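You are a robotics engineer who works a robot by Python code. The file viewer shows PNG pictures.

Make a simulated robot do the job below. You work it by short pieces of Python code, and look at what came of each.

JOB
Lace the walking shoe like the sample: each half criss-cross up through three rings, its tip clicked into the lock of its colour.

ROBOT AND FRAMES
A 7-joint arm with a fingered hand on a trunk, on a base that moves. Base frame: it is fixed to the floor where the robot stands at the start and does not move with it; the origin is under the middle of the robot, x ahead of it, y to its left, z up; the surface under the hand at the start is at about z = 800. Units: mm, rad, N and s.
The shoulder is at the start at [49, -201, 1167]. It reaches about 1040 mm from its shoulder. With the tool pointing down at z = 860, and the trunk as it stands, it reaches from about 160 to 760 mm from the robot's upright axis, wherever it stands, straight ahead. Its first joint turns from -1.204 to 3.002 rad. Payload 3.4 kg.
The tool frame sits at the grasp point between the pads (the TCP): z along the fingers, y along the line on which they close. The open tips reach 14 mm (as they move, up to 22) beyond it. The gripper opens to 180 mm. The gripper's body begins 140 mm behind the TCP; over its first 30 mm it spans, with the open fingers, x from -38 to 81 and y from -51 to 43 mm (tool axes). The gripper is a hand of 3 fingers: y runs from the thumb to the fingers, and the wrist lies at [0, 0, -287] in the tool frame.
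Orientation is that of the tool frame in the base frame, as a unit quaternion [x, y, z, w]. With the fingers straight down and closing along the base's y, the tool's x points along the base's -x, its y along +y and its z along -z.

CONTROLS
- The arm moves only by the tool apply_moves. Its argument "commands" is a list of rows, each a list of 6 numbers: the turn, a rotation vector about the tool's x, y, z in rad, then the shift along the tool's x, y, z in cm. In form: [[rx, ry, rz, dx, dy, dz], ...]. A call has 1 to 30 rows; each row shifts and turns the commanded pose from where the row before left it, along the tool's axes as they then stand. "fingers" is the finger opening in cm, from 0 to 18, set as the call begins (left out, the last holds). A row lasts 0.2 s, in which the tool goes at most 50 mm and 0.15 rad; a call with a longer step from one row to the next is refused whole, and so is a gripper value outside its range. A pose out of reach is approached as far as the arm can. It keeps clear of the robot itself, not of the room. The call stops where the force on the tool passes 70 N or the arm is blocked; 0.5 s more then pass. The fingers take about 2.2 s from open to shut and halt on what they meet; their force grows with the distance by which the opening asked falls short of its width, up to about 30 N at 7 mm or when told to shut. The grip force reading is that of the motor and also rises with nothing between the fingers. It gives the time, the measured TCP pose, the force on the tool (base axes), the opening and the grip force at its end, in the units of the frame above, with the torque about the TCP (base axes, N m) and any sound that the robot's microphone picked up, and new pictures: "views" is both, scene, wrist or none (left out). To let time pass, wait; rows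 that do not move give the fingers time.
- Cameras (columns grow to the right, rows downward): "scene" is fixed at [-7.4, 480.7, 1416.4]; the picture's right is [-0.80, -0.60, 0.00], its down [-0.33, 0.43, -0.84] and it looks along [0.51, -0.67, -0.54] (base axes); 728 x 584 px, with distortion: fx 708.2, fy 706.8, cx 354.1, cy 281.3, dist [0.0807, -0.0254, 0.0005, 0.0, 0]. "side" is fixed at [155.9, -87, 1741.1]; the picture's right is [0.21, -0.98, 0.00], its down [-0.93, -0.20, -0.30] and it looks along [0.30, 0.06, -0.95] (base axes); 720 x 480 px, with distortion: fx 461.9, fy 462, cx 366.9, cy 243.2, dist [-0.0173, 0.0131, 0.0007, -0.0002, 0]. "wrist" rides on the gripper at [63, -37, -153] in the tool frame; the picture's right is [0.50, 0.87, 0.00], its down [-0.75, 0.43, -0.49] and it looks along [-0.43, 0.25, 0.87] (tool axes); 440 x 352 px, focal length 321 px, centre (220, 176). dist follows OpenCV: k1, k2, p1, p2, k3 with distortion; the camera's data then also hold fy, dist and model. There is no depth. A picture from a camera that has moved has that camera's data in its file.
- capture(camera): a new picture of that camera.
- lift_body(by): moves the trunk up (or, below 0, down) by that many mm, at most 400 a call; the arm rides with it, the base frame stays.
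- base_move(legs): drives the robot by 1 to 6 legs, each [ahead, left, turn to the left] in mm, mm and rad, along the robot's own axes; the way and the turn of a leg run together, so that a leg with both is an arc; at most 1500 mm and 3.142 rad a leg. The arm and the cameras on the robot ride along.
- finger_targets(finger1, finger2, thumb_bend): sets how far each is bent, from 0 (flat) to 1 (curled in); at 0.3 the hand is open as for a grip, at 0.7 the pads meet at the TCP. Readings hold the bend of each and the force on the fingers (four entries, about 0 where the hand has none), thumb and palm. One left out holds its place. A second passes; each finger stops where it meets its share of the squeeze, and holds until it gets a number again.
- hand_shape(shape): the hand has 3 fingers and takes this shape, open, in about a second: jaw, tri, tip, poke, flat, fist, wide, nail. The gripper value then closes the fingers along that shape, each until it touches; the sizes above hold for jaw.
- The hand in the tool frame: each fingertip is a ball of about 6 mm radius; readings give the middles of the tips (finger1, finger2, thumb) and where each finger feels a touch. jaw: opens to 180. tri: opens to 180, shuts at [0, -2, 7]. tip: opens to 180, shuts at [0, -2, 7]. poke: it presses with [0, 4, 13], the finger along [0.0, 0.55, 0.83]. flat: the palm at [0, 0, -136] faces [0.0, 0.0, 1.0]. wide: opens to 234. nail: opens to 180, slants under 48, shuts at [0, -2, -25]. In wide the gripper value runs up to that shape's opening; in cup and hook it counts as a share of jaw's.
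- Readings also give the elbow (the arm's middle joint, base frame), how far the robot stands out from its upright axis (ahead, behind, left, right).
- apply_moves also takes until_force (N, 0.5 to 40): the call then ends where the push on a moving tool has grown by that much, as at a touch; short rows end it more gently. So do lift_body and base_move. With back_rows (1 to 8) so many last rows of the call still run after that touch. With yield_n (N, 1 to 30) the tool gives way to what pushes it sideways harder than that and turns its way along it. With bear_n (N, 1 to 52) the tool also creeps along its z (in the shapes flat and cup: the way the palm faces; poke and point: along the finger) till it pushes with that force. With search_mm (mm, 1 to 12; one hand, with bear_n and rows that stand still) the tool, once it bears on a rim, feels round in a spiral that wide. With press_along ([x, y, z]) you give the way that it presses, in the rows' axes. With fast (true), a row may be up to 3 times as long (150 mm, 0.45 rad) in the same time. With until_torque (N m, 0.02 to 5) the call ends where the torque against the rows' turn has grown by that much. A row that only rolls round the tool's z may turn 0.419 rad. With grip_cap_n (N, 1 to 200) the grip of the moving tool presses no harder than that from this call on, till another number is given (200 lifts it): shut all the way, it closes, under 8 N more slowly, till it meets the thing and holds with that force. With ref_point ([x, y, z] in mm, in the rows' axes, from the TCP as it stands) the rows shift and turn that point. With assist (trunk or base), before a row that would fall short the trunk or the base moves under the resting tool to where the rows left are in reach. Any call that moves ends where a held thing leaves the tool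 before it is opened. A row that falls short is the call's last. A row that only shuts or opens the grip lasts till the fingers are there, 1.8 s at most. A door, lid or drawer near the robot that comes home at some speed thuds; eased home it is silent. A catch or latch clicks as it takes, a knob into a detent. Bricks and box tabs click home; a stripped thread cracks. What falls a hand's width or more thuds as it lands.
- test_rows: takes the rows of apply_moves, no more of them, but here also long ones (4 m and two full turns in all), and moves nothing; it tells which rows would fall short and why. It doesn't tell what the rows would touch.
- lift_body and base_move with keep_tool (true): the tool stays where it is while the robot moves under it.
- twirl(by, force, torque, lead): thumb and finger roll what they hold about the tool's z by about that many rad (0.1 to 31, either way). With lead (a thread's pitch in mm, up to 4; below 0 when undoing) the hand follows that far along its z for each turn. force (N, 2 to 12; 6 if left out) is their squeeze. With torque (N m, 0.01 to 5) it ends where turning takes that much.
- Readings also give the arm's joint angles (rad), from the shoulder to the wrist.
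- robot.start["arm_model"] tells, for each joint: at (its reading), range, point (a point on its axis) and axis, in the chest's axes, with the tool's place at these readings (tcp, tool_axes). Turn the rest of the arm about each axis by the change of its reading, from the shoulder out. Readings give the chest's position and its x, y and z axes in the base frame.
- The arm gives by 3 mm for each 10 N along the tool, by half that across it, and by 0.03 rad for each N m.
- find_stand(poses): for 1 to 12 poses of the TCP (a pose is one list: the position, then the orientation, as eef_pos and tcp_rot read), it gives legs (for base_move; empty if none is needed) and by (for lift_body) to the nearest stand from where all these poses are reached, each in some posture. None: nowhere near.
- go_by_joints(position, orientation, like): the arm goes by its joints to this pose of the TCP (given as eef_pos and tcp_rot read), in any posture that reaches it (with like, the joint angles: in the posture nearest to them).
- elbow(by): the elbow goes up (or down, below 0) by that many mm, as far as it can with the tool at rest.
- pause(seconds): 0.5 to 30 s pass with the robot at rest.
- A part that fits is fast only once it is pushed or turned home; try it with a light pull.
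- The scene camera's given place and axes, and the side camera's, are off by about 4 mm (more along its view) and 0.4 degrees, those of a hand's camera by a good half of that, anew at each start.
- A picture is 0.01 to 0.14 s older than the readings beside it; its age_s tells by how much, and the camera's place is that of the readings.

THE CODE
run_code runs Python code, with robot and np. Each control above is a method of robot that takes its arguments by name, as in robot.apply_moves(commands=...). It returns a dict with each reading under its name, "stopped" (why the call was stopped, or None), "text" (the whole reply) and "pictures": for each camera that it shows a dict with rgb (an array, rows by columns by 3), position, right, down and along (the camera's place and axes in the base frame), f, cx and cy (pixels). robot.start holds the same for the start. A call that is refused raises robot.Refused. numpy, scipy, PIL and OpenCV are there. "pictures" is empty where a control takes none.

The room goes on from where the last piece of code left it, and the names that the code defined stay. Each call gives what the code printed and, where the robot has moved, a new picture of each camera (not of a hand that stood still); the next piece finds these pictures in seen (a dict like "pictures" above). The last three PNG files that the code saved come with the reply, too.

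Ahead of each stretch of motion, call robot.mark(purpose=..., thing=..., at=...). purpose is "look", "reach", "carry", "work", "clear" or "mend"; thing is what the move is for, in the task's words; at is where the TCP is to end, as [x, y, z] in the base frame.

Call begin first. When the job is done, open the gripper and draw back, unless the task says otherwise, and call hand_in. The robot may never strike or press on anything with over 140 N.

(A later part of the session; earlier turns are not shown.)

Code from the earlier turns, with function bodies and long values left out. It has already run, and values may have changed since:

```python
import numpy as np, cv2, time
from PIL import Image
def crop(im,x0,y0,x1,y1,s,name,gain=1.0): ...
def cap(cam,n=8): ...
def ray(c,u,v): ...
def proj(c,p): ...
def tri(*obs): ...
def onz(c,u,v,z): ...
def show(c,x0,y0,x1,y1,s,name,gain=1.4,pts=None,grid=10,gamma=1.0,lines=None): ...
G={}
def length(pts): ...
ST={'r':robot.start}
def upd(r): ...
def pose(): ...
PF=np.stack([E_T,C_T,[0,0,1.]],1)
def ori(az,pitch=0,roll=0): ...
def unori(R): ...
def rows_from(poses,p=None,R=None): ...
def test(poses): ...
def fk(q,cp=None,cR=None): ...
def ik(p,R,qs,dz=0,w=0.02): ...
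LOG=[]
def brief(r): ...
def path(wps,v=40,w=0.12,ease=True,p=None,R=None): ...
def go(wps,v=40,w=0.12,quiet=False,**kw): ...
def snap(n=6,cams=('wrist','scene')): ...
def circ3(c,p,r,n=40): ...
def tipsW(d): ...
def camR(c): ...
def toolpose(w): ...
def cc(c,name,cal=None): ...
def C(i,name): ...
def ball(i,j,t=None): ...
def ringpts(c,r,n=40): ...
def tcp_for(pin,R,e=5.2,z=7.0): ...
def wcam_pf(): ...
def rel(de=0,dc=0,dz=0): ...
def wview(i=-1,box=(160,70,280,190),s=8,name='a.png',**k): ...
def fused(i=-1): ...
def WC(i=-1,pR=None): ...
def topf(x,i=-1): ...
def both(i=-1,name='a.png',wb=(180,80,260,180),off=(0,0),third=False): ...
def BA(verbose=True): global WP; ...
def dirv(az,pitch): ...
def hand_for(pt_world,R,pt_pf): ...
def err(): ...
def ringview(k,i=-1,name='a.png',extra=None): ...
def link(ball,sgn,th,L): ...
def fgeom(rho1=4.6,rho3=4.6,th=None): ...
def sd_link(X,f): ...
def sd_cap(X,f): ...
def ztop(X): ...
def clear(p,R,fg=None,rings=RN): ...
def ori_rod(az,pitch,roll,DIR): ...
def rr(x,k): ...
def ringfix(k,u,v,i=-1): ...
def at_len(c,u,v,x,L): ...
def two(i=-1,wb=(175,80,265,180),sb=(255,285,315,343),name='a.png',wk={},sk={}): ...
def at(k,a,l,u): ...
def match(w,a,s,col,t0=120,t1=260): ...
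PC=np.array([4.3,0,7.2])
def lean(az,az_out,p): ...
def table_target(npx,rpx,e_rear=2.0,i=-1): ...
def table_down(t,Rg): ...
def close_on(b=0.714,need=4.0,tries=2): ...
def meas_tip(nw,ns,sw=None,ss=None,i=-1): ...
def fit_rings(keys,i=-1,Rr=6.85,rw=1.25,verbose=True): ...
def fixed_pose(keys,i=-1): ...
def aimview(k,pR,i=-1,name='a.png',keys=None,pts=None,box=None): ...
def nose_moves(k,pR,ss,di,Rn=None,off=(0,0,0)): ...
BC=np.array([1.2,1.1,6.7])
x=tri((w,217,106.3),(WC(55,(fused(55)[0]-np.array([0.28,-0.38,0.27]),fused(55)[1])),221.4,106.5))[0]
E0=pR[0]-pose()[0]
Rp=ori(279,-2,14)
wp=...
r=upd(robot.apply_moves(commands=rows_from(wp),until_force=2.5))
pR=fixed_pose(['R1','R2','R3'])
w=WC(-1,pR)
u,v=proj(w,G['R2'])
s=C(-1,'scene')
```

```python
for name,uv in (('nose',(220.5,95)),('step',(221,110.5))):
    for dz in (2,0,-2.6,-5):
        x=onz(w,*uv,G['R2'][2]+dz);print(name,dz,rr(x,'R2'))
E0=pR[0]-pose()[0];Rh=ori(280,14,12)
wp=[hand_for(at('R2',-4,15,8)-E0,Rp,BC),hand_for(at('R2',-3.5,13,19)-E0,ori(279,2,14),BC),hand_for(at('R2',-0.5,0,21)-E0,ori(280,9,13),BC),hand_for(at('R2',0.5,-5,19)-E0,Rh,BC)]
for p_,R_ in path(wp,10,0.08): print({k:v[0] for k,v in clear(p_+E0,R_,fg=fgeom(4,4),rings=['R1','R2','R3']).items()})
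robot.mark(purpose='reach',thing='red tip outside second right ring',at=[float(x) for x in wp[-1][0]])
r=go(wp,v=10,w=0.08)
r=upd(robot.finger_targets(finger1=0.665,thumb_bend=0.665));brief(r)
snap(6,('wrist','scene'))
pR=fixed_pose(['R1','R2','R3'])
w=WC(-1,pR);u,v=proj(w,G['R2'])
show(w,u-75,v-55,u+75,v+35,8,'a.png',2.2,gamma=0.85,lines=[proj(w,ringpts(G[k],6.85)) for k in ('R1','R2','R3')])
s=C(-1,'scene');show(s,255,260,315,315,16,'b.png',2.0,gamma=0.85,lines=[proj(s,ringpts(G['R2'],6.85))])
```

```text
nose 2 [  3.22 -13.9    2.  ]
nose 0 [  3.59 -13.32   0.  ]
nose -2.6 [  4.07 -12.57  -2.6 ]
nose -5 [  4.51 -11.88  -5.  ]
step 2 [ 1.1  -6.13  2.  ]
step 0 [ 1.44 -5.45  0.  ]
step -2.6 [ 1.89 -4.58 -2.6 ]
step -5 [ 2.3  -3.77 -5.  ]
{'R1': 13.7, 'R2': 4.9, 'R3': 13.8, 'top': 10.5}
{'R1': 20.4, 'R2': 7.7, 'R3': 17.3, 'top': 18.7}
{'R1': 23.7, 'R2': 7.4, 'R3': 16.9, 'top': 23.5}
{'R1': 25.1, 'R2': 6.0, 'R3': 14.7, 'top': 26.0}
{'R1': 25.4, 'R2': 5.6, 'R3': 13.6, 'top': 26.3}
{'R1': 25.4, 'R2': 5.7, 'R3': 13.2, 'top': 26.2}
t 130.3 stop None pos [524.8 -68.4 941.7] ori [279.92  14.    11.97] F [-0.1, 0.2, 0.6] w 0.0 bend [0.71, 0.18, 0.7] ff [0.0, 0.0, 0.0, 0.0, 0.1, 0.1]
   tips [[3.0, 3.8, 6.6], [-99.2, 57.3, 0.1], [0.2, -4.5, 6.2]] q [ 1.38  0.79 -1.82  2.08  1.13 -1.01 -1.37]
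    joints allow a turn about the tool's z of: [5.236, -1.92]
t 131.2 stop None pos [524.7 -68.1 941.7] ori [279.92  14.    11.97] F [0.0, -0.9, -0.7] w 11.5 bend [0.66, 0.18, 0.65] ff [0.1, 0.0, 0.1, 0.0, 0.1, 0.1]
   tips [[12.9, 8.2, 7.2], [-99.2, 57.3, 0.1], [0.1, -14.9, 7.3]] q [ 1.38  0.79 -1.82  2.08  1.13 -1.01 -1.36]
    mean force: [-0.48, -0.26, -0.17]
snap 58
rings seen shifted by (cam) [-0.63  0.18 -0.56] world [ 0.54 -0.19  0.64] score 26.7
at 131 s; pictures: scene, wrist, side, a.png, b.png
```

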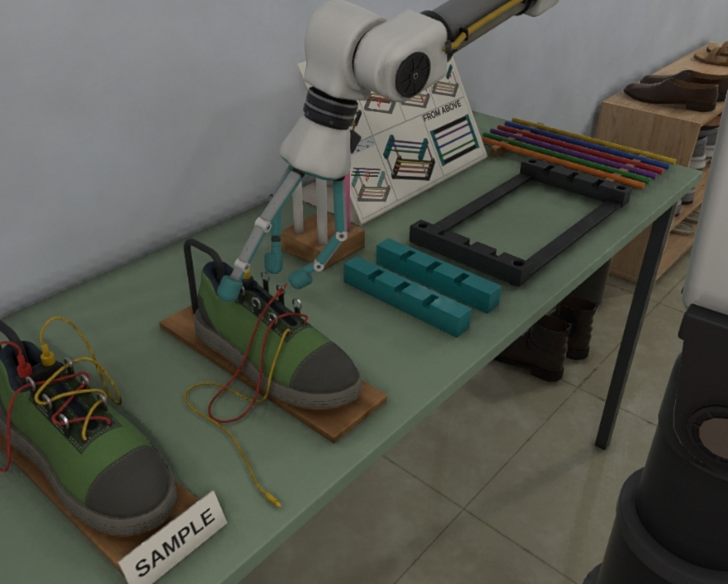

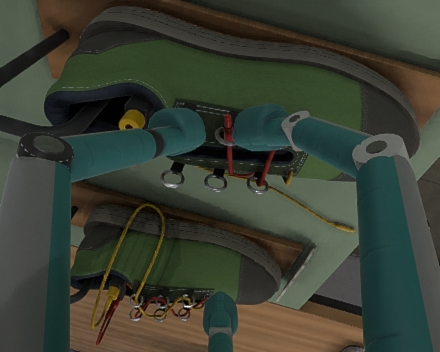

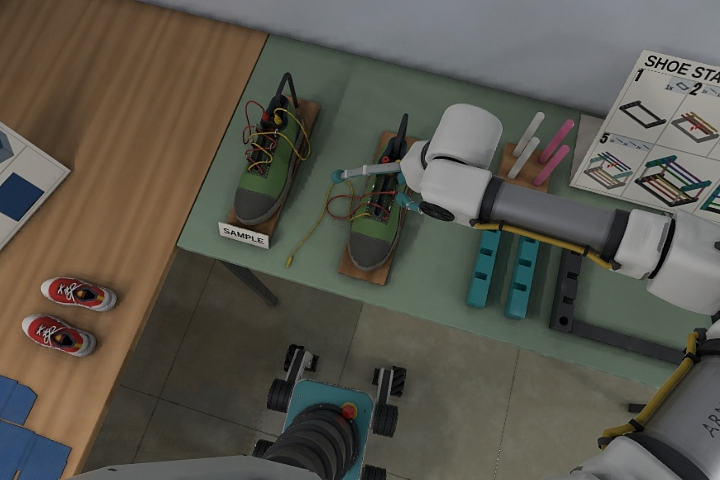

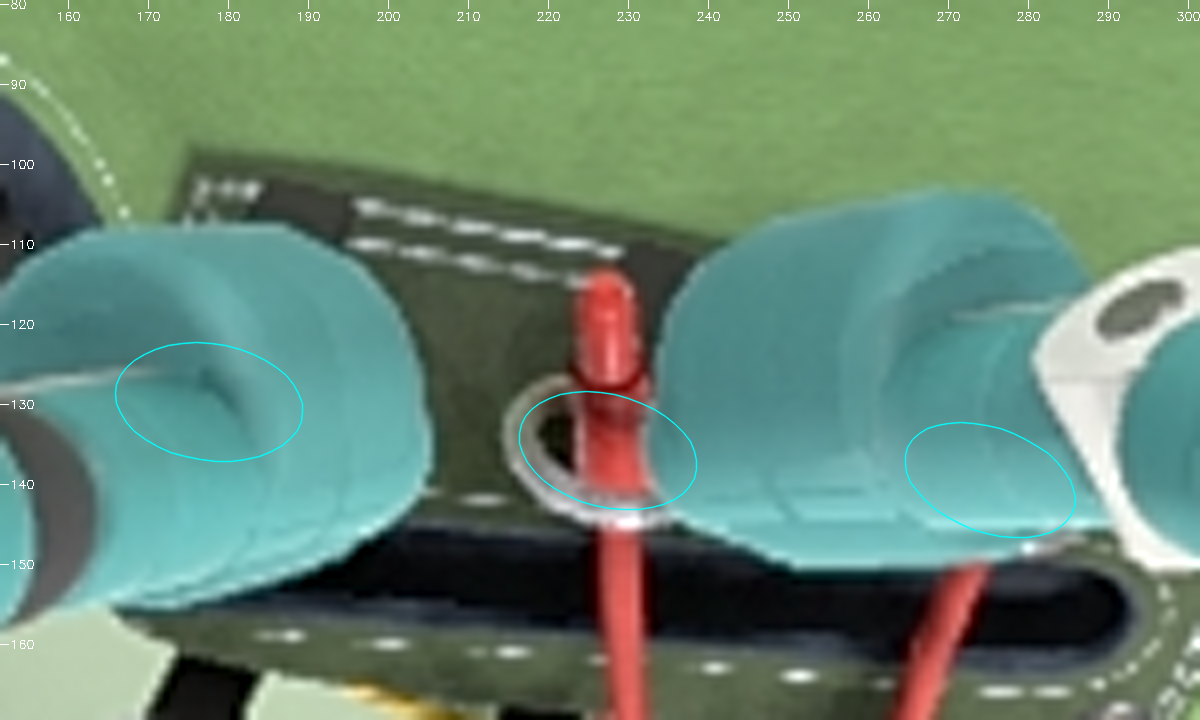

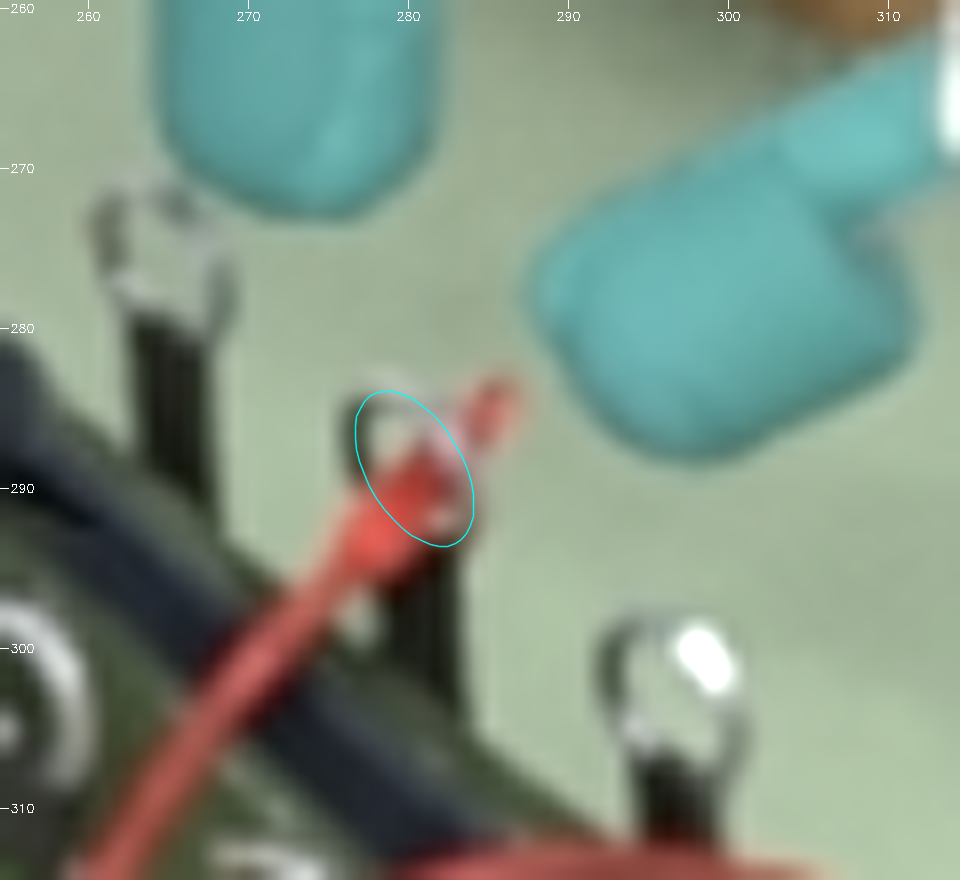

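```python
pR=fixed_pose(['R2','L1','L2','L3']);w=WC(-1,pR)
n,e=tri((w,227,113.6),(s,286.5,283.5));print('nose',rr(n,'R2'),e)
b,e=tri((w,229.2,144.5),(s,277,294.3));print('rear',rr(b,'R2'),e,np.linalg.norm(n-b))
dr=(n-b)/np.linalg.norm(n-b);print(np.degrees(np.arctan2(dr[1],dr[0]))%360,np.degrees(np.arcsin(dr[2])))
gp=n-5.2*dr;print('grip',rr(gp,'R2'))
for az,pit,ro in ((280,14,12),(278,14,14),(276,10,14),(276,18,14)):
    p_,R_=hand_for(gp,ori(az,pit,ro),PC)
    print(az,pit,ro,[{k:v[0] for k,v in clear(p_,R_,fg=fgeom(x,x),rings=['R1','R2','R3']).items()} for x in (15,8.5)])
print(np.array(ST['r']['fingertips'])@PF, pR[0]-pose()[0])
```

```text
rings seen shifted by (cam) [-0.79  0.12 -0.43] world [ 0.72 -0.13  0.55] score 99.5
nose [  3.56 -14.54  -0.57] [0.2, 0.2]
rear [-2.53  8.63 -3.03] [0.1, 0.1] 24.080590356532397
280.71277951378084 5.864444290982545
grip [ 2.25 -9.54 -1.1 ]
280 14 12 [{'R1': 12.7, 'R2': 5.9, 'R3': 5.4, 'top': 11.2}, {'R1': 14.0, 'R2': 1.1, 'R3': 6.9, 'top': 10.7}]
278 14 14 [{'R1': 12.2, 'R2': 6.3, 'R3': 6.0, 'top': 11.8}, {'R1': 13.6, 'R2': 1.4, 'R3': 7.6, 'top': 11.1}]
276 10 14 [{'R1': 12.0, 'R2': 6.5, 'R3': 6.2, 'top': 12.2}, {'R1': 13.4, 'R2': 1.5, 'R3': 7.5, 'top': 11.1}]
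276 18 14 [{'R1': 11.5, 'R2': 6.8, 'R3': 6.6, 'top': 12.0}, {'R1': 13.3, 'R2': 1.8, 'R3': 8.2, 'top': 11.2}]
[[   7.07   13.55    7.2 ]
 [-114.56    0.02    0.1 ]
 [   7.54  -12.85    7.3 ]] [-0.76  0.08 -0.84]
at 131 s; pictures: none, as the robot has not moved
```

```python
E0=pR[0]-pose()[0];Rh=ori(280,14,13)
gp=n-5.0*dr
tg=hand_for(gp-E0,Rh,PC)
wp=[(tg[0]+Rh@PF@np.array([0,0,-8.]),Rh),tg]
robot.mark(purpose='reach',thing='red tip outside second right ring',at=[float(x) for x in tg[0]])
r=go(wp,v=6,until_force=2.5)
snap(6,('wrist','scene'))
pR=fixed_pose(['R1','R2','R3','L1','L2','L3']);w=WC(-1,pR);u,v=proj(w,G['R2'])
show(w,u-75,v-55,u+75,v+35,8,'a.png',2.2,gamma=0.85,lines=[proj(w,ringpts(G[k],6.85)) for k in ('R1','R2','R3')],pts=proj(w,np.array([n,gp,pR[0]+pR[1]@PF@PC])))
s=C(-1,'scene');show(s,255,260,315,315,16,'b.png',2.0,gamma=0.85,lines=[proj(s,ringpts(G['R2'],6.85))])
print('grip pt in pinch frame',(gp-pR[0])@pR[1]@PF,'nose',(n-pR[0])@pR[1]@PF)
```

```text
t 132.7 stop None pos [522.8 -68.2 922.5] ori [280.22  14.15  12.94] F [1.1, 0.5, 0.4] w 11.6 bend [0.66, 0.18, 0.65] ff [0.0, 0.0, 0.0, 0.0, 0.1, 0.0]
   tips [[12.9, 8.2, 7.2], [-99.2, 57.3, 0.1], [0.1, -14.9, 7.3]] q [ 1.35  0.79 -1.85  2.07  1.07 -0.97 -1.35]
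    joints allow a turn about the tool's z of: [5.76, -1.92]
snap 59
rings seen shifted by (cam) [ 0.17  0.66 -0.48] world [-0.35  0.1   0.75] score 165.9
grip pt in pinch frame [ 5.03 -0.04  6.44] nose [ 9.73 -0.46  4.78]
at 133 s; pictures: scene, wrist, side, a.png, b.png
```

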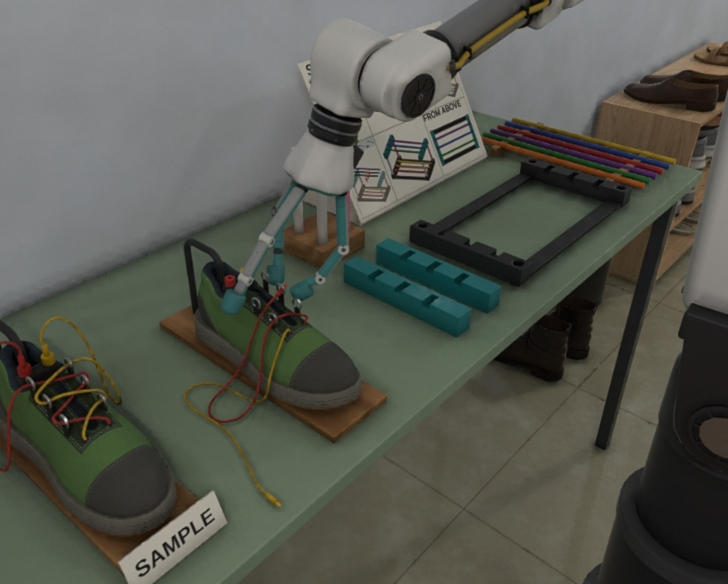

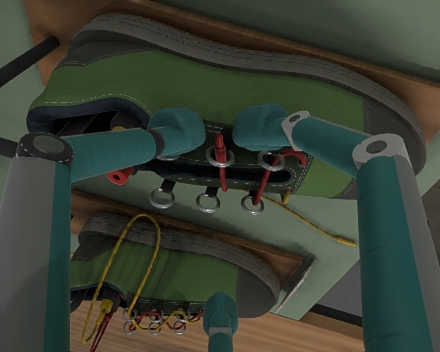

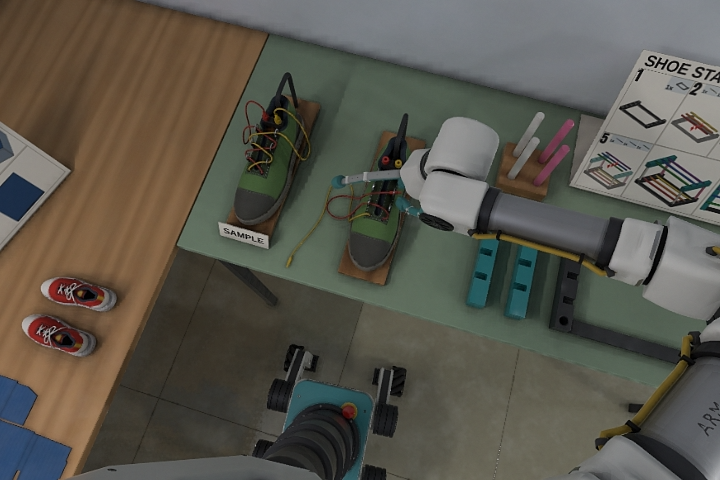

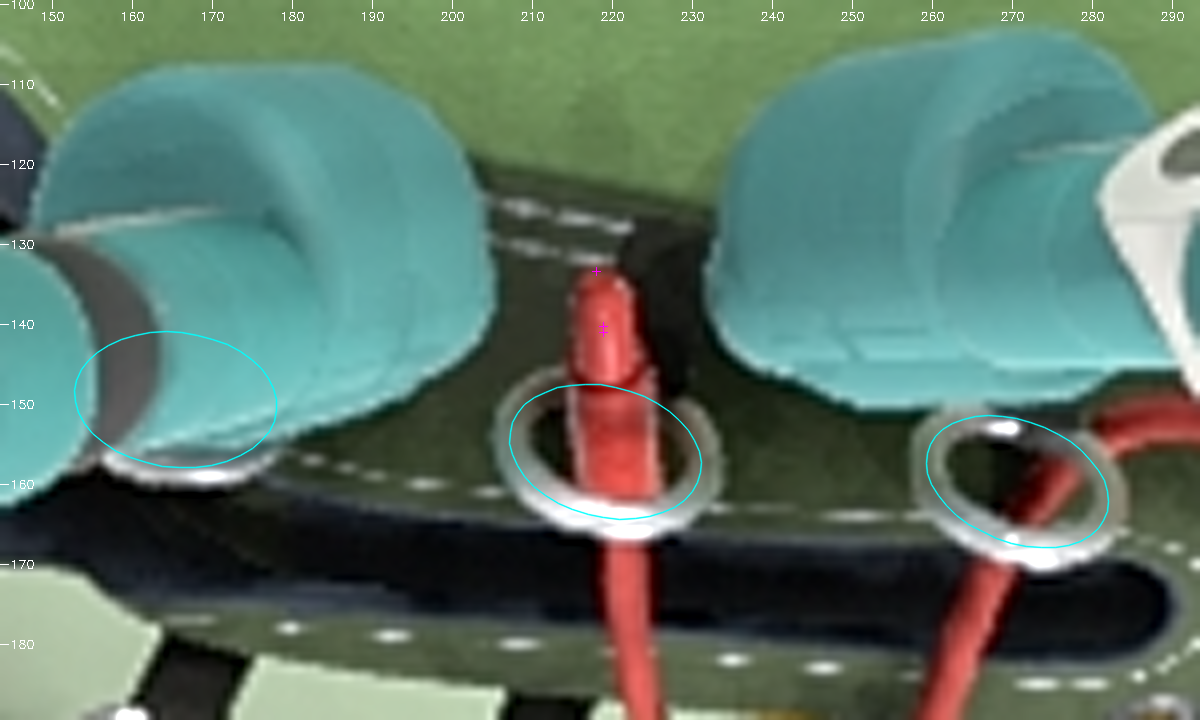

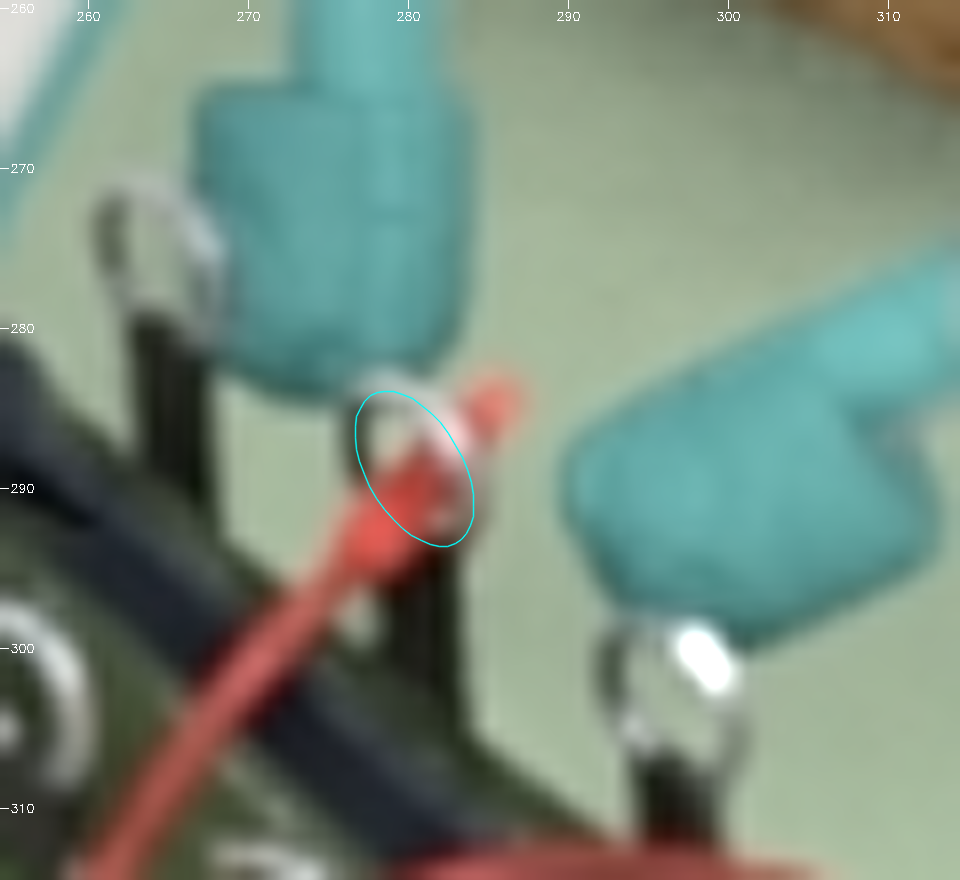

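```python
r=close_on(0.707,need=4.0)
snap(6,('wrist','scene'))
two(wb=(170,100,270,185),sb=(255,260,315,315))
# plan the pull-through
p,R=pose();dpull=dirv(266,-20)
PULL=[(p+8*dr,R),(p+18*dr+[0,0,2],R),hand_for(G['R2']+70*dpull,ori(274,8,8),PC),hand_for(G['R2']+285*dpull,ori(266,0,0),PC)]
test(PULL+[hand_for(G['R2']+345*dpull,ori(266,0,0),PC),(np.array([440,-190,900.]),ori(240)),(np.array([440,-190,817.]),ori(235))])
```

```text
t 134.0 stop None pos [522.8 -68.3 922.5] ori [280.22  14.15  12.94] F [0.3, -0.1, -0.8] w 0.1 bend [0.7, 0.18, 0.7] ff [3.8, 0.0, 0.0, 0.0, 4.1, 0.1]
   tips [[4.6, 4.6, 7.3], [-99.2, 57.3, 0.1], [0.1, -5.4, 8.0]] q [ 1.35  0.79 -1.85  2.07  1.07 -0.97 -1.35]
    mean force: [-0.13, -0.01, 0.03] | touch: [[1.8, 1.4, 6.4], -, [-0.1, -0.8, 6.2]]
[[   1.68    6.28    7.3 ]
 [-114.56    0.02    0.1 ]
 [   2.79   -4.63    8.  ]]
snap 60
every row is in reach
fingertips at the last pose, as now bent (base frame): [[437.0, -193.0, 809.0], [506.0, -98.0, 816.0], [442.0, -195.0, 810.0]]
at 134 s; pictures: scene, wrist, side, a.png
```

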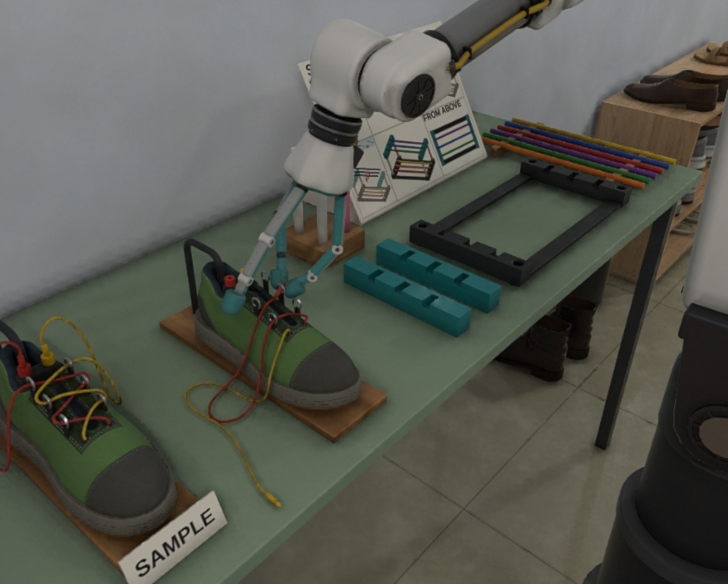

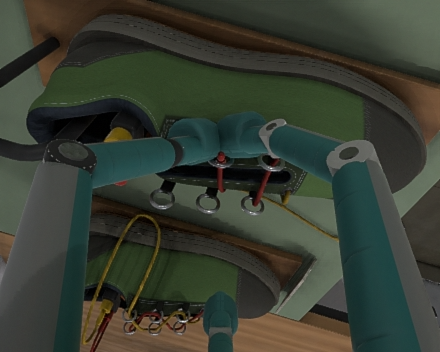

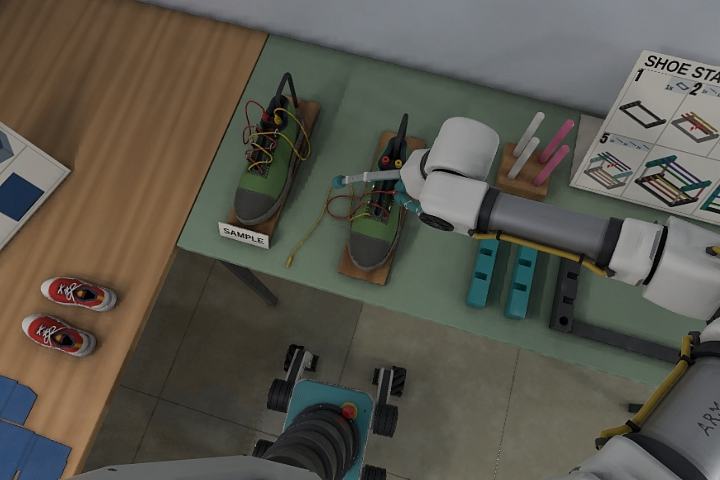

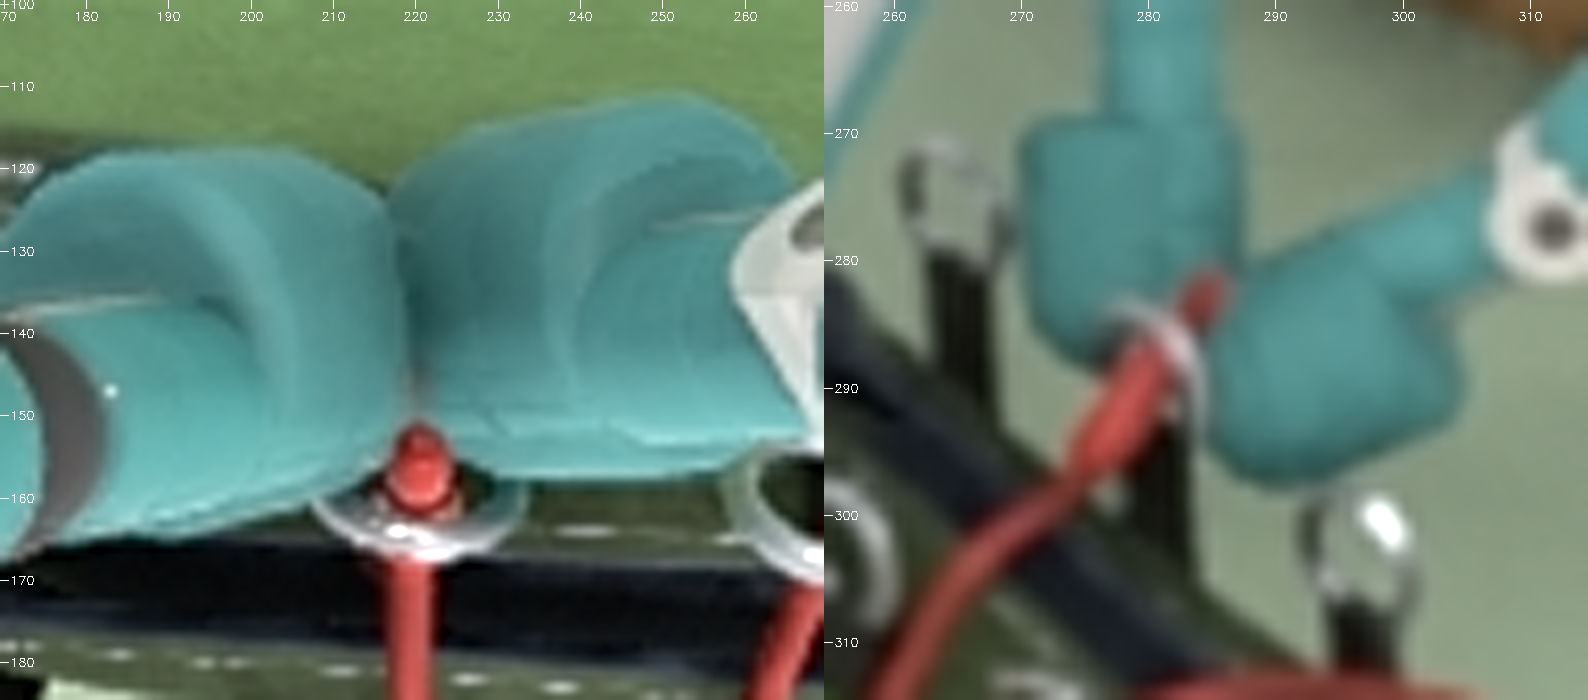

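```python
pR=fixed_pose(['R1','R2','L1','L2','L3']);w=WC(-1,pR);s=C(-1,'scene')
show(w,200,135,240,180,22,'a.png',2.0,gamma=0.85)
show(s,268,272,296,302,32,'b.png',2.0,gamma=0.85,pts=proj(s,np.array([pR[0]+pR[1]@np.array(t) for t in ST['r']['fingertips']])[[0,2]]))
for wv in (151,154,157,160):
    x,e=tri((w,220.3,wv),(s,284.8,281.5));print(wv,rr(x,'R2'),(x-pR[0])@pR[1]@PF,e)
for t in ([1.8,1.4,6.4],[-0.1,-0.8,6.2]):
    x=pR[0]+pR[1]@np.array(t);print(rr(x,'R2'),proj(w,x),proj(s,x))
```

```text
rings seen shifted by (cam) [ 0.13  0.86 -0.28] world [-0.35  0.38  0.75] score 125.0
151 [ 0.3  -9.25  6.27] [ 1.76  0.14 -0.73] [0.6, 0.6]
154 [-0.38 -8.28  7.19] [ 0.47  0.42 -1.43] [0.3, 0.3]
157 [-1.06 -7.32  8.12] [-0.82  0.69 -2.14] [0.0, 0.0]
160 [-1.75 -6.36  9.05] [-2.11  0.96 -2.85] [0.3, 0.3]
[-0.68 -6.74 -0.67] [222.85 147.4 ] [284.6  287.29]
[ 1.9  -5.75  0.26] [217.66 148.47] [282.61 286.27]
at 134 s; pictures: a.png, b.png
```

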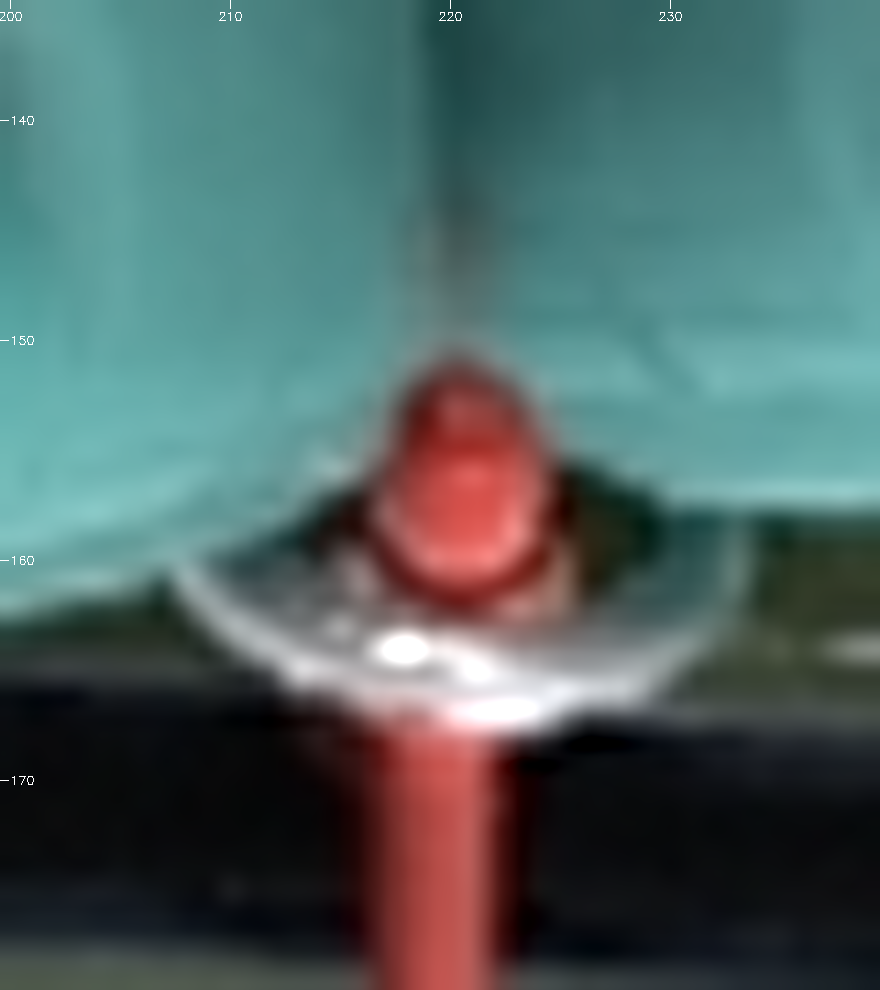

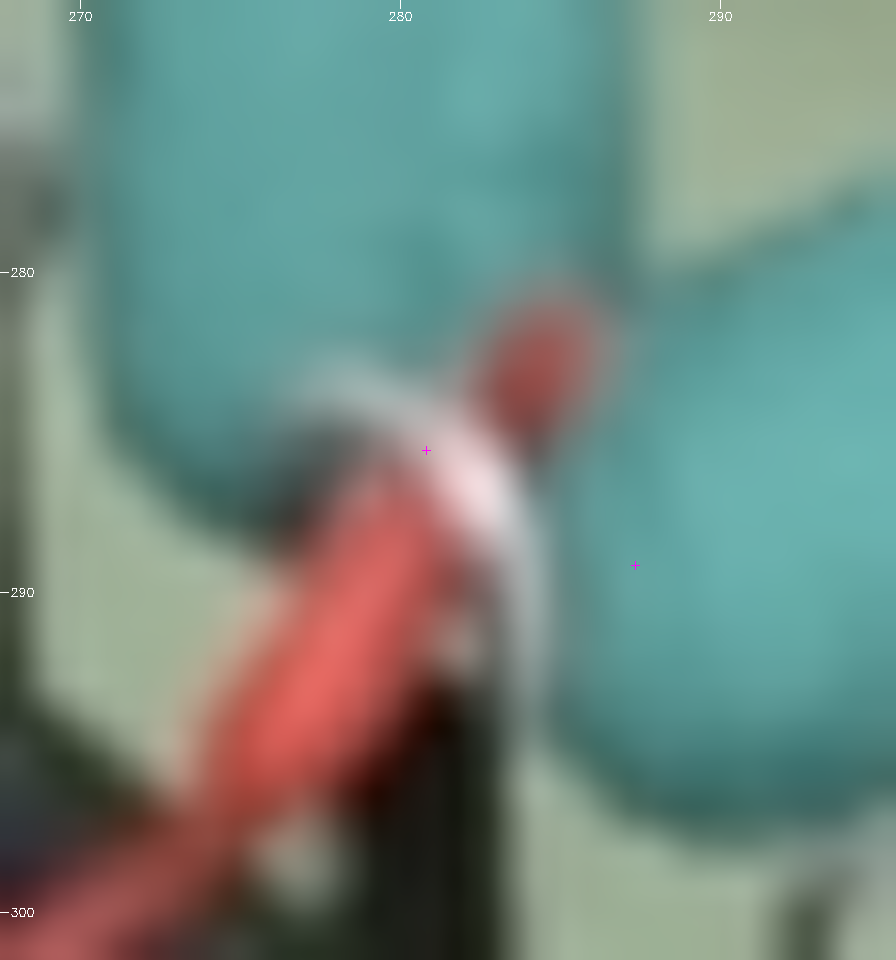

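```python
print(LOG[-1]['wrist']['r'].get('text'))
r=robot.capture(camera='wrist');print(r['text']);print({k:v for k,v in r.items() if k not in('pictures','text')})
```

```text
taken
taken
{'stopped': None, 'taken': ''}
at 134 s; pictures: none, as the robot has not moved
```

```python
r=upd(robot.pause(seconds=0.5));brief(r);print(np.array(r['fingertips'])@PF)
snap(6,('wrist','scene'))
two(wb=(170,100,270,185),sb=(255,260,315,315))
```

```text
t 134.8 stop None pos [522.6 -68.3 922.5] ori [280.22  14.15  12.94] F [0.3, 0.3, 0.0] w 0.1 bend [0.7, 0.18, 0.7] ff [0.2, 0.1, 0.0, 0.1, 0.4, 0.0]
   tips [[6.2, 3.1, 7.0], [-99.2, 57.3, 0.1], [0.4, -7.0, 7.8]] q [ 1.35  0.79 -1.85  2.07  1.07 -0.97 -1.35]
    mean force: [-0.13, -0.42, -0.43]
[[   3.82    5.78    7.  ]
 [-114.56    0.02    0.1 ]
 [   3.85   -5.86    7.8 ]]
snap 61
at 135 s; pictures: scene, wrist, side, a.png
```

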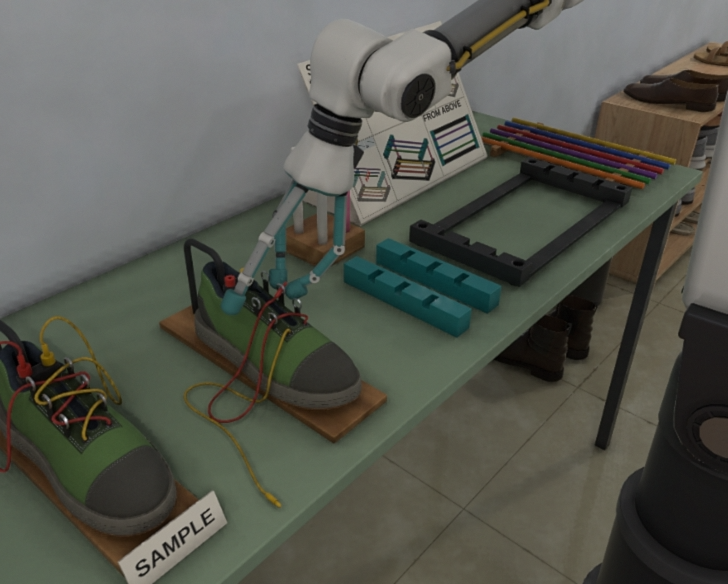

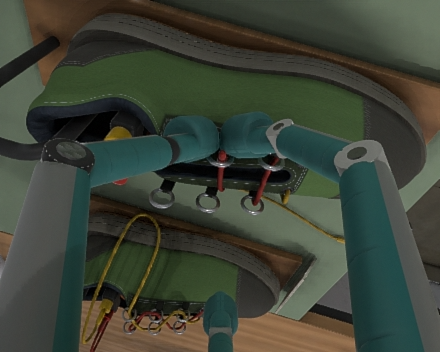

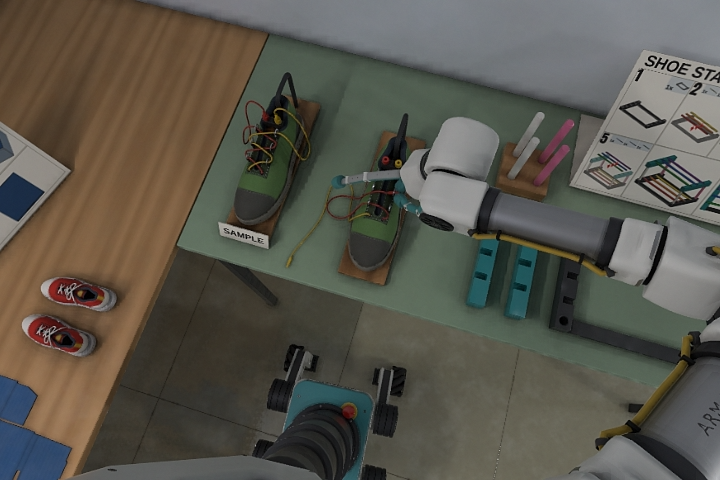

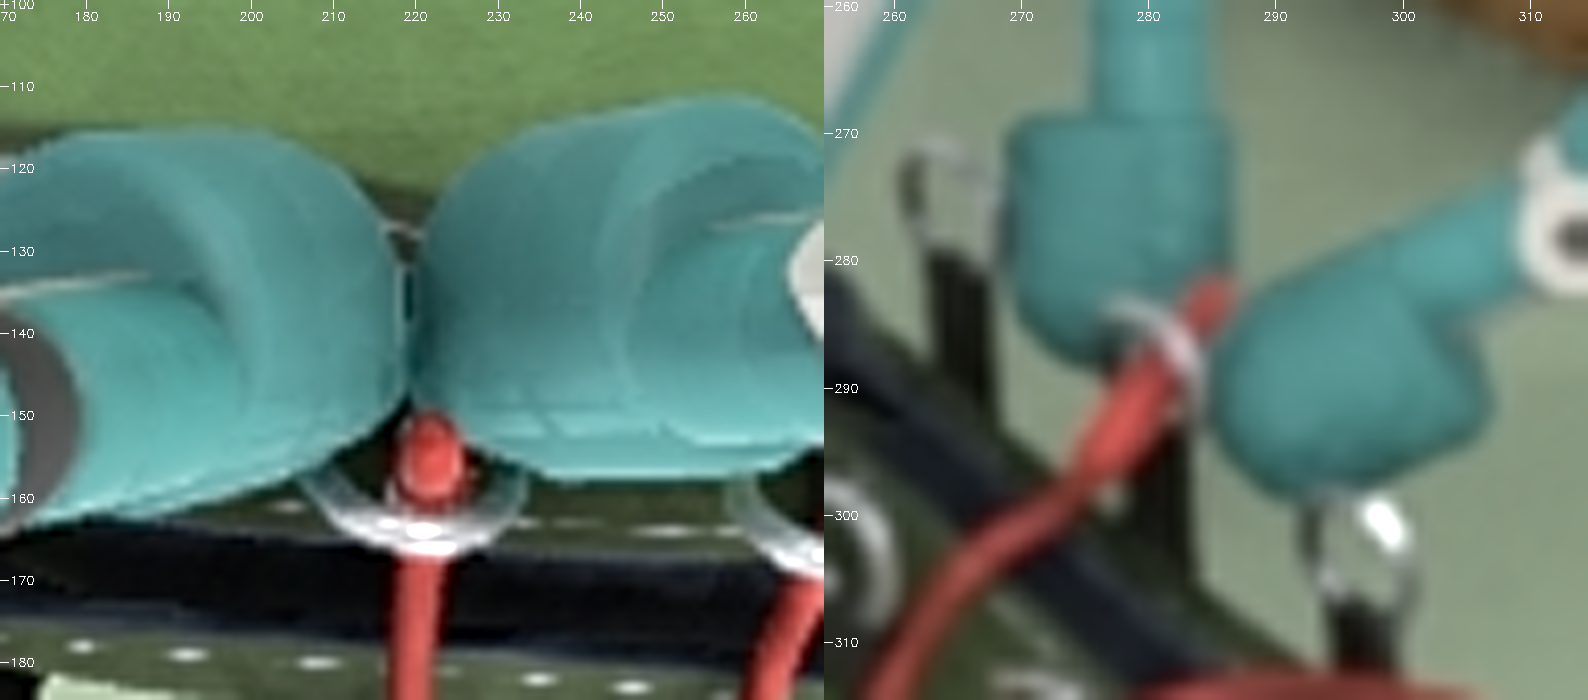

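```python
import re
for i,d in enumerate(LOG):
    r_=d.get('r',{})
    if 'fingertips' not in r_: continue
    ff=r_['finger forces'];T_=np.array(r_['fingertips'])@PF
    t=r_.get('touch')
    tt=''
    m=re.search(r'touch: (.*)',r_.get('text',''))
    if m:
        xs=re.findall(r'\[(-?[\d.]+), (-?[\d.]+), (-?[\d.]+)\]',m.group(1));tt=np.round(np.array(xs,float)@PF,1).tolist() if xs else m.group(1)
    print(i,r_['clock'],np.round(d['pose'][0]).astype(int),np.round(unori(d['pose'][1])).astype(int),r_['bend'],ff[0],ff[4],np.round(T_[0],1),np.round(T_[2],1),tt)
```

```text
1 6.3 [468 -86 991] [190   0   0] [0.5, 0.5, 0.5] 0.0 0.0 [26.1 44.8  7.3] [ 25.9 -45.2   7. ] 
2 8.0 [ 392 -172  851] [174   0   0] [0.66, 0.66, 0.65] 0.1 0.0 [ 8.1 13.6  6.7] [  7.4 -13.5   7.1] 
3 11.0 [ 380 -175  827] [173   0   0] [0.65, 0.18, 0.65] 0.1 0.0 [ 8.2 13.8  6.7] [  8.6 -14.3   8.3] 
4 13.0 [ 379 -174  814] [173   0   0] [0.65, 0.18, 0.65] 0.2 0.3 [ 8.2 13.8  6.7] [  8.6 -14.3   8.3] 
5 15.2 [ 378 -173  815] [173   0   0] [0.7, 0.18, 0.72] 6.6 5.3 [0.8 6.  6.8] [ 1.2 -2.5  5.7] [[3.7, 1.9, 11.0], [4.5, -1.2, 11.3]]
6 15.2 [ 378 -173  815] [173   0   0] [0.7, 0.18, 0.72] 6.6 5.3 [0.8 6.  6.8] [ 1.2 -2.5  5.7] [[3.7, 1.9, 11.0], [4.5, -1.2, 11.3]]
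7 16.5 [ 380 -174  829] [173   0   0] [0.7, 0.18, 0.72] 5.8 5.4 [5.4 3.6 6.7] [ 2.4 -4.3  5.3] [[6.9, 0.2, 12.0], [5.2, -4.2, 11.9]]
8 21.2 [ 380 -176  815] [173   0   0] [0.66, 0.18, 0.66] 1.9 0.0 [ 8.8 12.1  8.5] [  7.6 -13.    6.4] [[7.6, 12.6, 14.9]]
9 22.6 [ 373 -176  815] [186   0   0] [0.66, 0.18, 0.66] 0.0 0.8 [ 7.7 14.7  7.3] [  7.6 -13.    6.4] [[8.7, -14.9, 15.1]]
10 23.9 [ 373 -176  815] [186   0   0] [0.7, 0.18, 0.69] 1.9 1.4 [3.8 6.1 6.8] [ 3.8 -4.8  6.2] [[4.1, 2.1, 11.3], [3.4, -2.3, 9.4]]
11 25.2 [ 374 -175  822] [186   0   0] [0.7, 0.18, 0.7] 0.1 0.0 [3.5 6.6 7.5] [ 3.2 -5.3  6.8] 
12 27.3 [ 376 -174  815] [186   0   0] [0.66, 0.18, 0.66] 0.8 0.1 [ 7.5 13.7  8.2] [  7.9 -14.1   6.5] [[7.5, 13.4, 15.5]]
13 28.6 [ 376 -174  815] [186   0   0] [0.69, 0.18, 0.71] 1.5 2.2 [3.3 7.5 7.3] [ 1.4 -1.6  6.4] [[2.3, 3.8, 10.1], [2.1, 0.8, 11.2]]
14 30.0 [ 375 -176  816] [186   0   0] [0.7, 0.18, 0.7] 3.3 6.3 [0.4 6.3 5.8] [ 1.6 -1.8  7.3] [[3.6, 3.2, 12.0], [3.4, -0.5, 11.1]]
15 31.7 [ 376 -174  865] [186   0   0] [0.7, 0.18, 0.71] 4.3 6.1 [2.3 5.5 6. ] [ 2.2 -4.2  5.9] [[4.2, 3.2, 11.6], [3.9, -0.2, 13.0]]
16 35.8 [455 -59 985] [66 18  0] [0.7, 0.18, 0.71] 4.5 5.5 [2.3 5.5 6. ] [ 2.2 -4.2  5.9] [[5.2, 2.9, 12.4], [4.5, -0.5, 11.7]]
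17 37.8 [488 -40 923] [70 24  0] [0.7, 0.18, 0.71] 4.4 5.4 [2.3 5.5 6. ] [ 2.2 -4.2  5.9] [[4.4, 2.9, 12.5], [4.3, -1.3, 11.7]]
18 39.7 [494 -30 921] [73 24  0] [0.71, 0.18, 0.69] 5.4 4.2 [3.3 3.4 6.4] [ 3.2 -6.5  7.1] [[8.3, 5.7, 7.2], [5.3, -3.5, 12.3]]
19 41.5 [491 -29 917] [ 77  12 -18] [0.71, 0.18, 0.71] 0.0 0.0 [0.7 3.8 6. ] [ 2.7 -4.2  6.6] 
20 41.5 [491 -29 917] [ 77  12 -18] [0.71, 0.18, 0.71] 0.0 0.0 [0.7 3.8 6. ] [ 2.7 -4.2  6.6] 
21 44.1 [482 -32 919] [ 62   8 -15] [0.66, 0.18, 0.66] 0.0 0.0 [ 7.9 13.9  7.4] [  7.5 -12.2   7.7] 
22 47.3 [485 -37 913] [ 62   8 -15] [0.68, 0.18, 0.69] 0.1 4.2 [5.6 9.9 8. ] [ 4.3 -9.1  7.6] [[9.2, -8.3, 15.3]]
23 49.1 [486 -38 914] [ 62   8 -15] [0.7, 0.18, 0.7] 0.1 0.0 [1.1 5.5 6.1] [ 2.6 -4.5  7.5] 
24 51.2 [493 -27 915] [ 79   2 -15] [0.71, 0.18, 0.71] 5.1 5.2 [1.3 3.9 6.3] [ 2.5 -4.6  6. ] [[3.9, 0.6, 12.0], [6.5, -2.1, 11.6]]
25 53.8 [491 -27 924] [ 78   2 -15] [0.68, 0.18, 0.67] 0.1 0.1 [5.8 9.9 7.1] [ 5.4 -9.4  6.1] 
26 57.0 [500 -10 913] [ 73  14 -12] [0.67, 0.18, 0.66] 0.1 0.1 [ 7.  11.1  8.1] [  6.1 -11.4   6.9] 
27 58.2 [499 -10 913] [ 73  14 -12] [0.69, 0.18, 0.7] 4.7 4.8 [3.7 6.6 7.8] [ 2.3 -5.5  7.3] [[3.7, 3.0, 8.1], [2.7, -0.7, 7.9]]
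28 60.0 [498   7 902] [ 82  30 -11] [0.69, 0.18, 0.7] 5.0 5.0 [3.7 6.6 7.8] [ 2.3 -5.5  7.3] [[3.0, 1.8, 6.5], [3.7, -1.4, 8.4]]
29 60.8 [498   8 902] [ 82  30 -11] [0.66, 0.18, 0.66] 0.0 0.0 [ 6.3 13.2  8.2] [  7.5 -13.4   7.8] 
30 60.8 [498   8 902] [ 82  30 -11] [0.66, 0.18, 0.66] 0.0 0.0 [ 6.3 13.2  8.2] [  7.5 -13.4   7.8] 
31 60.8 [498   8 902] [ 82  30 -11] [0.66, 0.18, 0.66] 0.0 0.0 [ 6.3 13.2  8.2] [  7.5 -13.4   7.8] 
32 63.4 [495  10 900] [86 56 -6] [0.66, 0.18, 0.66] 0.1 0.0 [ 6.3 13.2  8.2] [  7.5 -13.4   7.8] 
33 63.4 [495  10 900] [86 56 -6] [0.66, 0.18, 0.66] 0.1 0.0 [ 6.3 13.2  8.2] [  7.5 -13.4   7.8] 
34 65.4 [497   1 896] [86 56 -6] [0.66, 0.18, 0.66] 0.0 0.4 [ 6.3 13.2  8.2] [  7.7 -12.9   7.2] [[11.8, -13.0, 14.2]]
35 66.8 [497   1 896] [86 56 -6] [0.7, 0.18, 0.7] 0.0 0.1 [3.4 5.2 6.8] [ 3.6 -6.8  6.9] 
36 66.8 [497   1 896] [86 56 -6] [0.7, 0.18, 0.7] 0.0 0.1 [3.4 5.2 6.8] [ 3.6 -6.8  6.9] 
37 67.8 [497   1 896] [86 56 -6] [0.66, 0.01, 0.66] 0.0 0.3 [ 7.5 14.   7.1] [  7.6 -12.9   6.8] 
38 69.7 [499  20 833] [82 35 -6] [0.66, 0.01, 0.66] 0.0 0.1 [ 7.5 14.   7.1] [  7.6 -12.9   6.8] 
39 71.1 [502  19 829] [82 35 -6] [0.66, 0.01, 0.66] 0.0 0.0 [ 7.5 14.   7.1] [  8.1 -14.7   6.8] 
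40 72.4 [500  22 828] [82 35 -6] [0.7, 0.01, 0.69] 3.8 5.9 [2.8 5.6 8.1] [ 3.6 -6.1  7.3] [[0.7, 3.5, 10.0], [1.1, -5.3, 11.6]]
41 75.0 [502  30 847] [82 35 -6] [0.7, 0.01, 0.7] 0.0 0.0 [4.2 5.4 7.1] [ 2.9 -5.   7.8] 
42 82.2 [505  36 825] [144  17  31] [0.68, 0.68, 0.67] 0.0 0.1 [ 5.9 10.6  6.6] [  5.3 -10.4   7.7] 
43 84.2 [503  30 825] [145  17  31] [0.68, 0.68, 0.67] 0.0 2.7 [ 5.9 10.6  6.6] [  5.3 -10.4   7.7] [[2.7, -12.9, 14.7]]
44 87.1 [504  27 825] [145  17  31] [0.68, 0.7, 0.71] 0.0 4.9 [ 5.9 10.6  6.6] [ 1.  -1.8  5.7] [[-4.6, -3.1, 10.9], [-1.7, -4.6, 8.8]]
45 88.4 [507  43 844] [145  17  31] [0.68, 0.7, 0.7] 0.0 5.7 [ 5.9 10.6  6.6] [ 2.3 -4.6  6.8] [[-4.7, -6.3, 12.7], [-0.5, -6.7, 12.1]]
46 92.8 [393  68 835] [250   0   0] [0.68, 0.7, 0.7] 0.0 5.8 [ 5.9 10.6  6.6] [ 2.3 -4.6  6.8] [[-4.3, -5.7, 11.7], [-0.6, -7.2, 12.9]]
47 100.5 [405  63 842] [163   0   0] [0.66, 0.32, 0.66] 0.0 0.0 [ 9.  13.5  6.8] [  7.5 -13.8   7.7] 
48 103.6 [420  60 815] [160   0   0] [0.66, 0.18, 0.66] 0.0 0.2 [ 9.  13.5  6.8] [  7.5 -13.8   7.7] 
49 106.4 [422  59 854] [160   0   0] [0.7, 0.18, 0.69] 6.1 5.2 [3.8 4.5 7.6] [ 2.7 -3.9  6.7] [[5.7, 0.9, 11.4], [5.3, -3.0, 11.0]]
50 109.9 [ 421  128 1215] [160   0   0] [0.71, 0.18, 0.69] 6.5 5.5 [3.8 4.5 7.6] [ 2.7 -3.9  6.7] [[4.6, 0.6, 11.4], [4.5, -3.0, 11.4]]
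51 111.8 [ 414  142 1246] [160   0   0] [0.71, 0.18, 0.69] 6.6 5.7 [3.8 4.5 7.6] [ 2.7 -3.9  6.7] [[5.7, 1.0, 13.0], [4.4, -3.2, 11.3]]
52 114.9 [514  62 978] [195   0   0] [0.71, 0.18, 0.69] 7.0 5.5 [4.3 2.8 7.4] [ 2.7 -3.9  6.7] [[5.3, 1.0, 12.1], [5.8, -3.4, 11.5]]
53 120.5 [512 -35 928] [288  23  19] [0.71, 0.18, 0.69] 7.1 5.9 [4.3 2.8 7.4] [ 2.7 -3.9  6.7] [[5.7, 1.2, 12.5], [4.5, -3.0, 11.1]]
54 122.7 [515 -46 930] [288  23  19] [0.71, 0.18, 0.69] 7.0 5.9 [4.3 2.8 7.4] [ 2.7 -3.9  6.7] [[5.3, 0.8, 12.5], [5.1, -2.8, 11.3]]
55 124.5 [519 -54 928] [288  23  19] [0.71, 0.18, 0.7] 0.1 0.0 [1.  4.3 5.6] [ 1.3 -2.   7.8] 
56 126.7 [517 -53 926] [278  -2  17] [0.71, 0.18, 0.7] 0.0 0.0 [0.7 4.8 6.6] [ 2.4 -3.8  6.2] 
57 128.8 [519 -47 925] [279  -2  14] [0.71, 0.18, 0.7] 0.0 0.1 [0.7 4.8 6.6] [ 2.4 -3.8  6.2] 
58 131.2 [525 -68 942] [280  14  12] [0.66, 0.18, 0.65] 0.1 0.1 [ 7.1 13.6  7.2] [  7.5 -12.9   7.3] 
59 132.7 [523 -68 922] [280  14  13] [0.66, 0.18, 0.65] 0.0 0.1 [ 7.1 13.6  7.2] [  7.5 -12.9   7.3] 
60 134.0 [523 -68 922] [280  14  13] [0.7, 0.18, 0.7] 3.8 4.1 [1.7 6.3 7.3] [ 2.8 -4.6  8. ] [[0.9, 2.1, 6.4], [0.3, -0.7, 6.2]]
61 134.8 [523 -68 922] [280  14  13] [0.7, 0.18, 0.7] 0.2 0.4 [3.8 5.8 7. ] [ 3.8 -5.9  7.8]
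at 135 s; pictures: none, as the robot has not moved
```

```python
ims=[]
for i in (26,27,28):
    w_=WC(i);a_=show(w_,185,110,255,180,7,None,2.1,gamma=0.85,pts=proj(w_,fused(i)[0]+fused(i)[1]@PF@PC))
    s_=C(i,'scene');u,v=proj(s_,fused(i)[0]+fused(i)[1]@PF@PC);u=int(u);v=int(v)
    b_=show(s_,u-17,v-20,u+18,v+15,14,None,2.0,gamma=0.85,pts=proj(s_,fused(i)[0]+fused(i)[1]@PF@PC))
    ims.append(np.vstack([a_,b_]))
Image.fromarray(np.hstack(ims)).save('a.png')
```

```text
at 135 s; pictures: a.png
```

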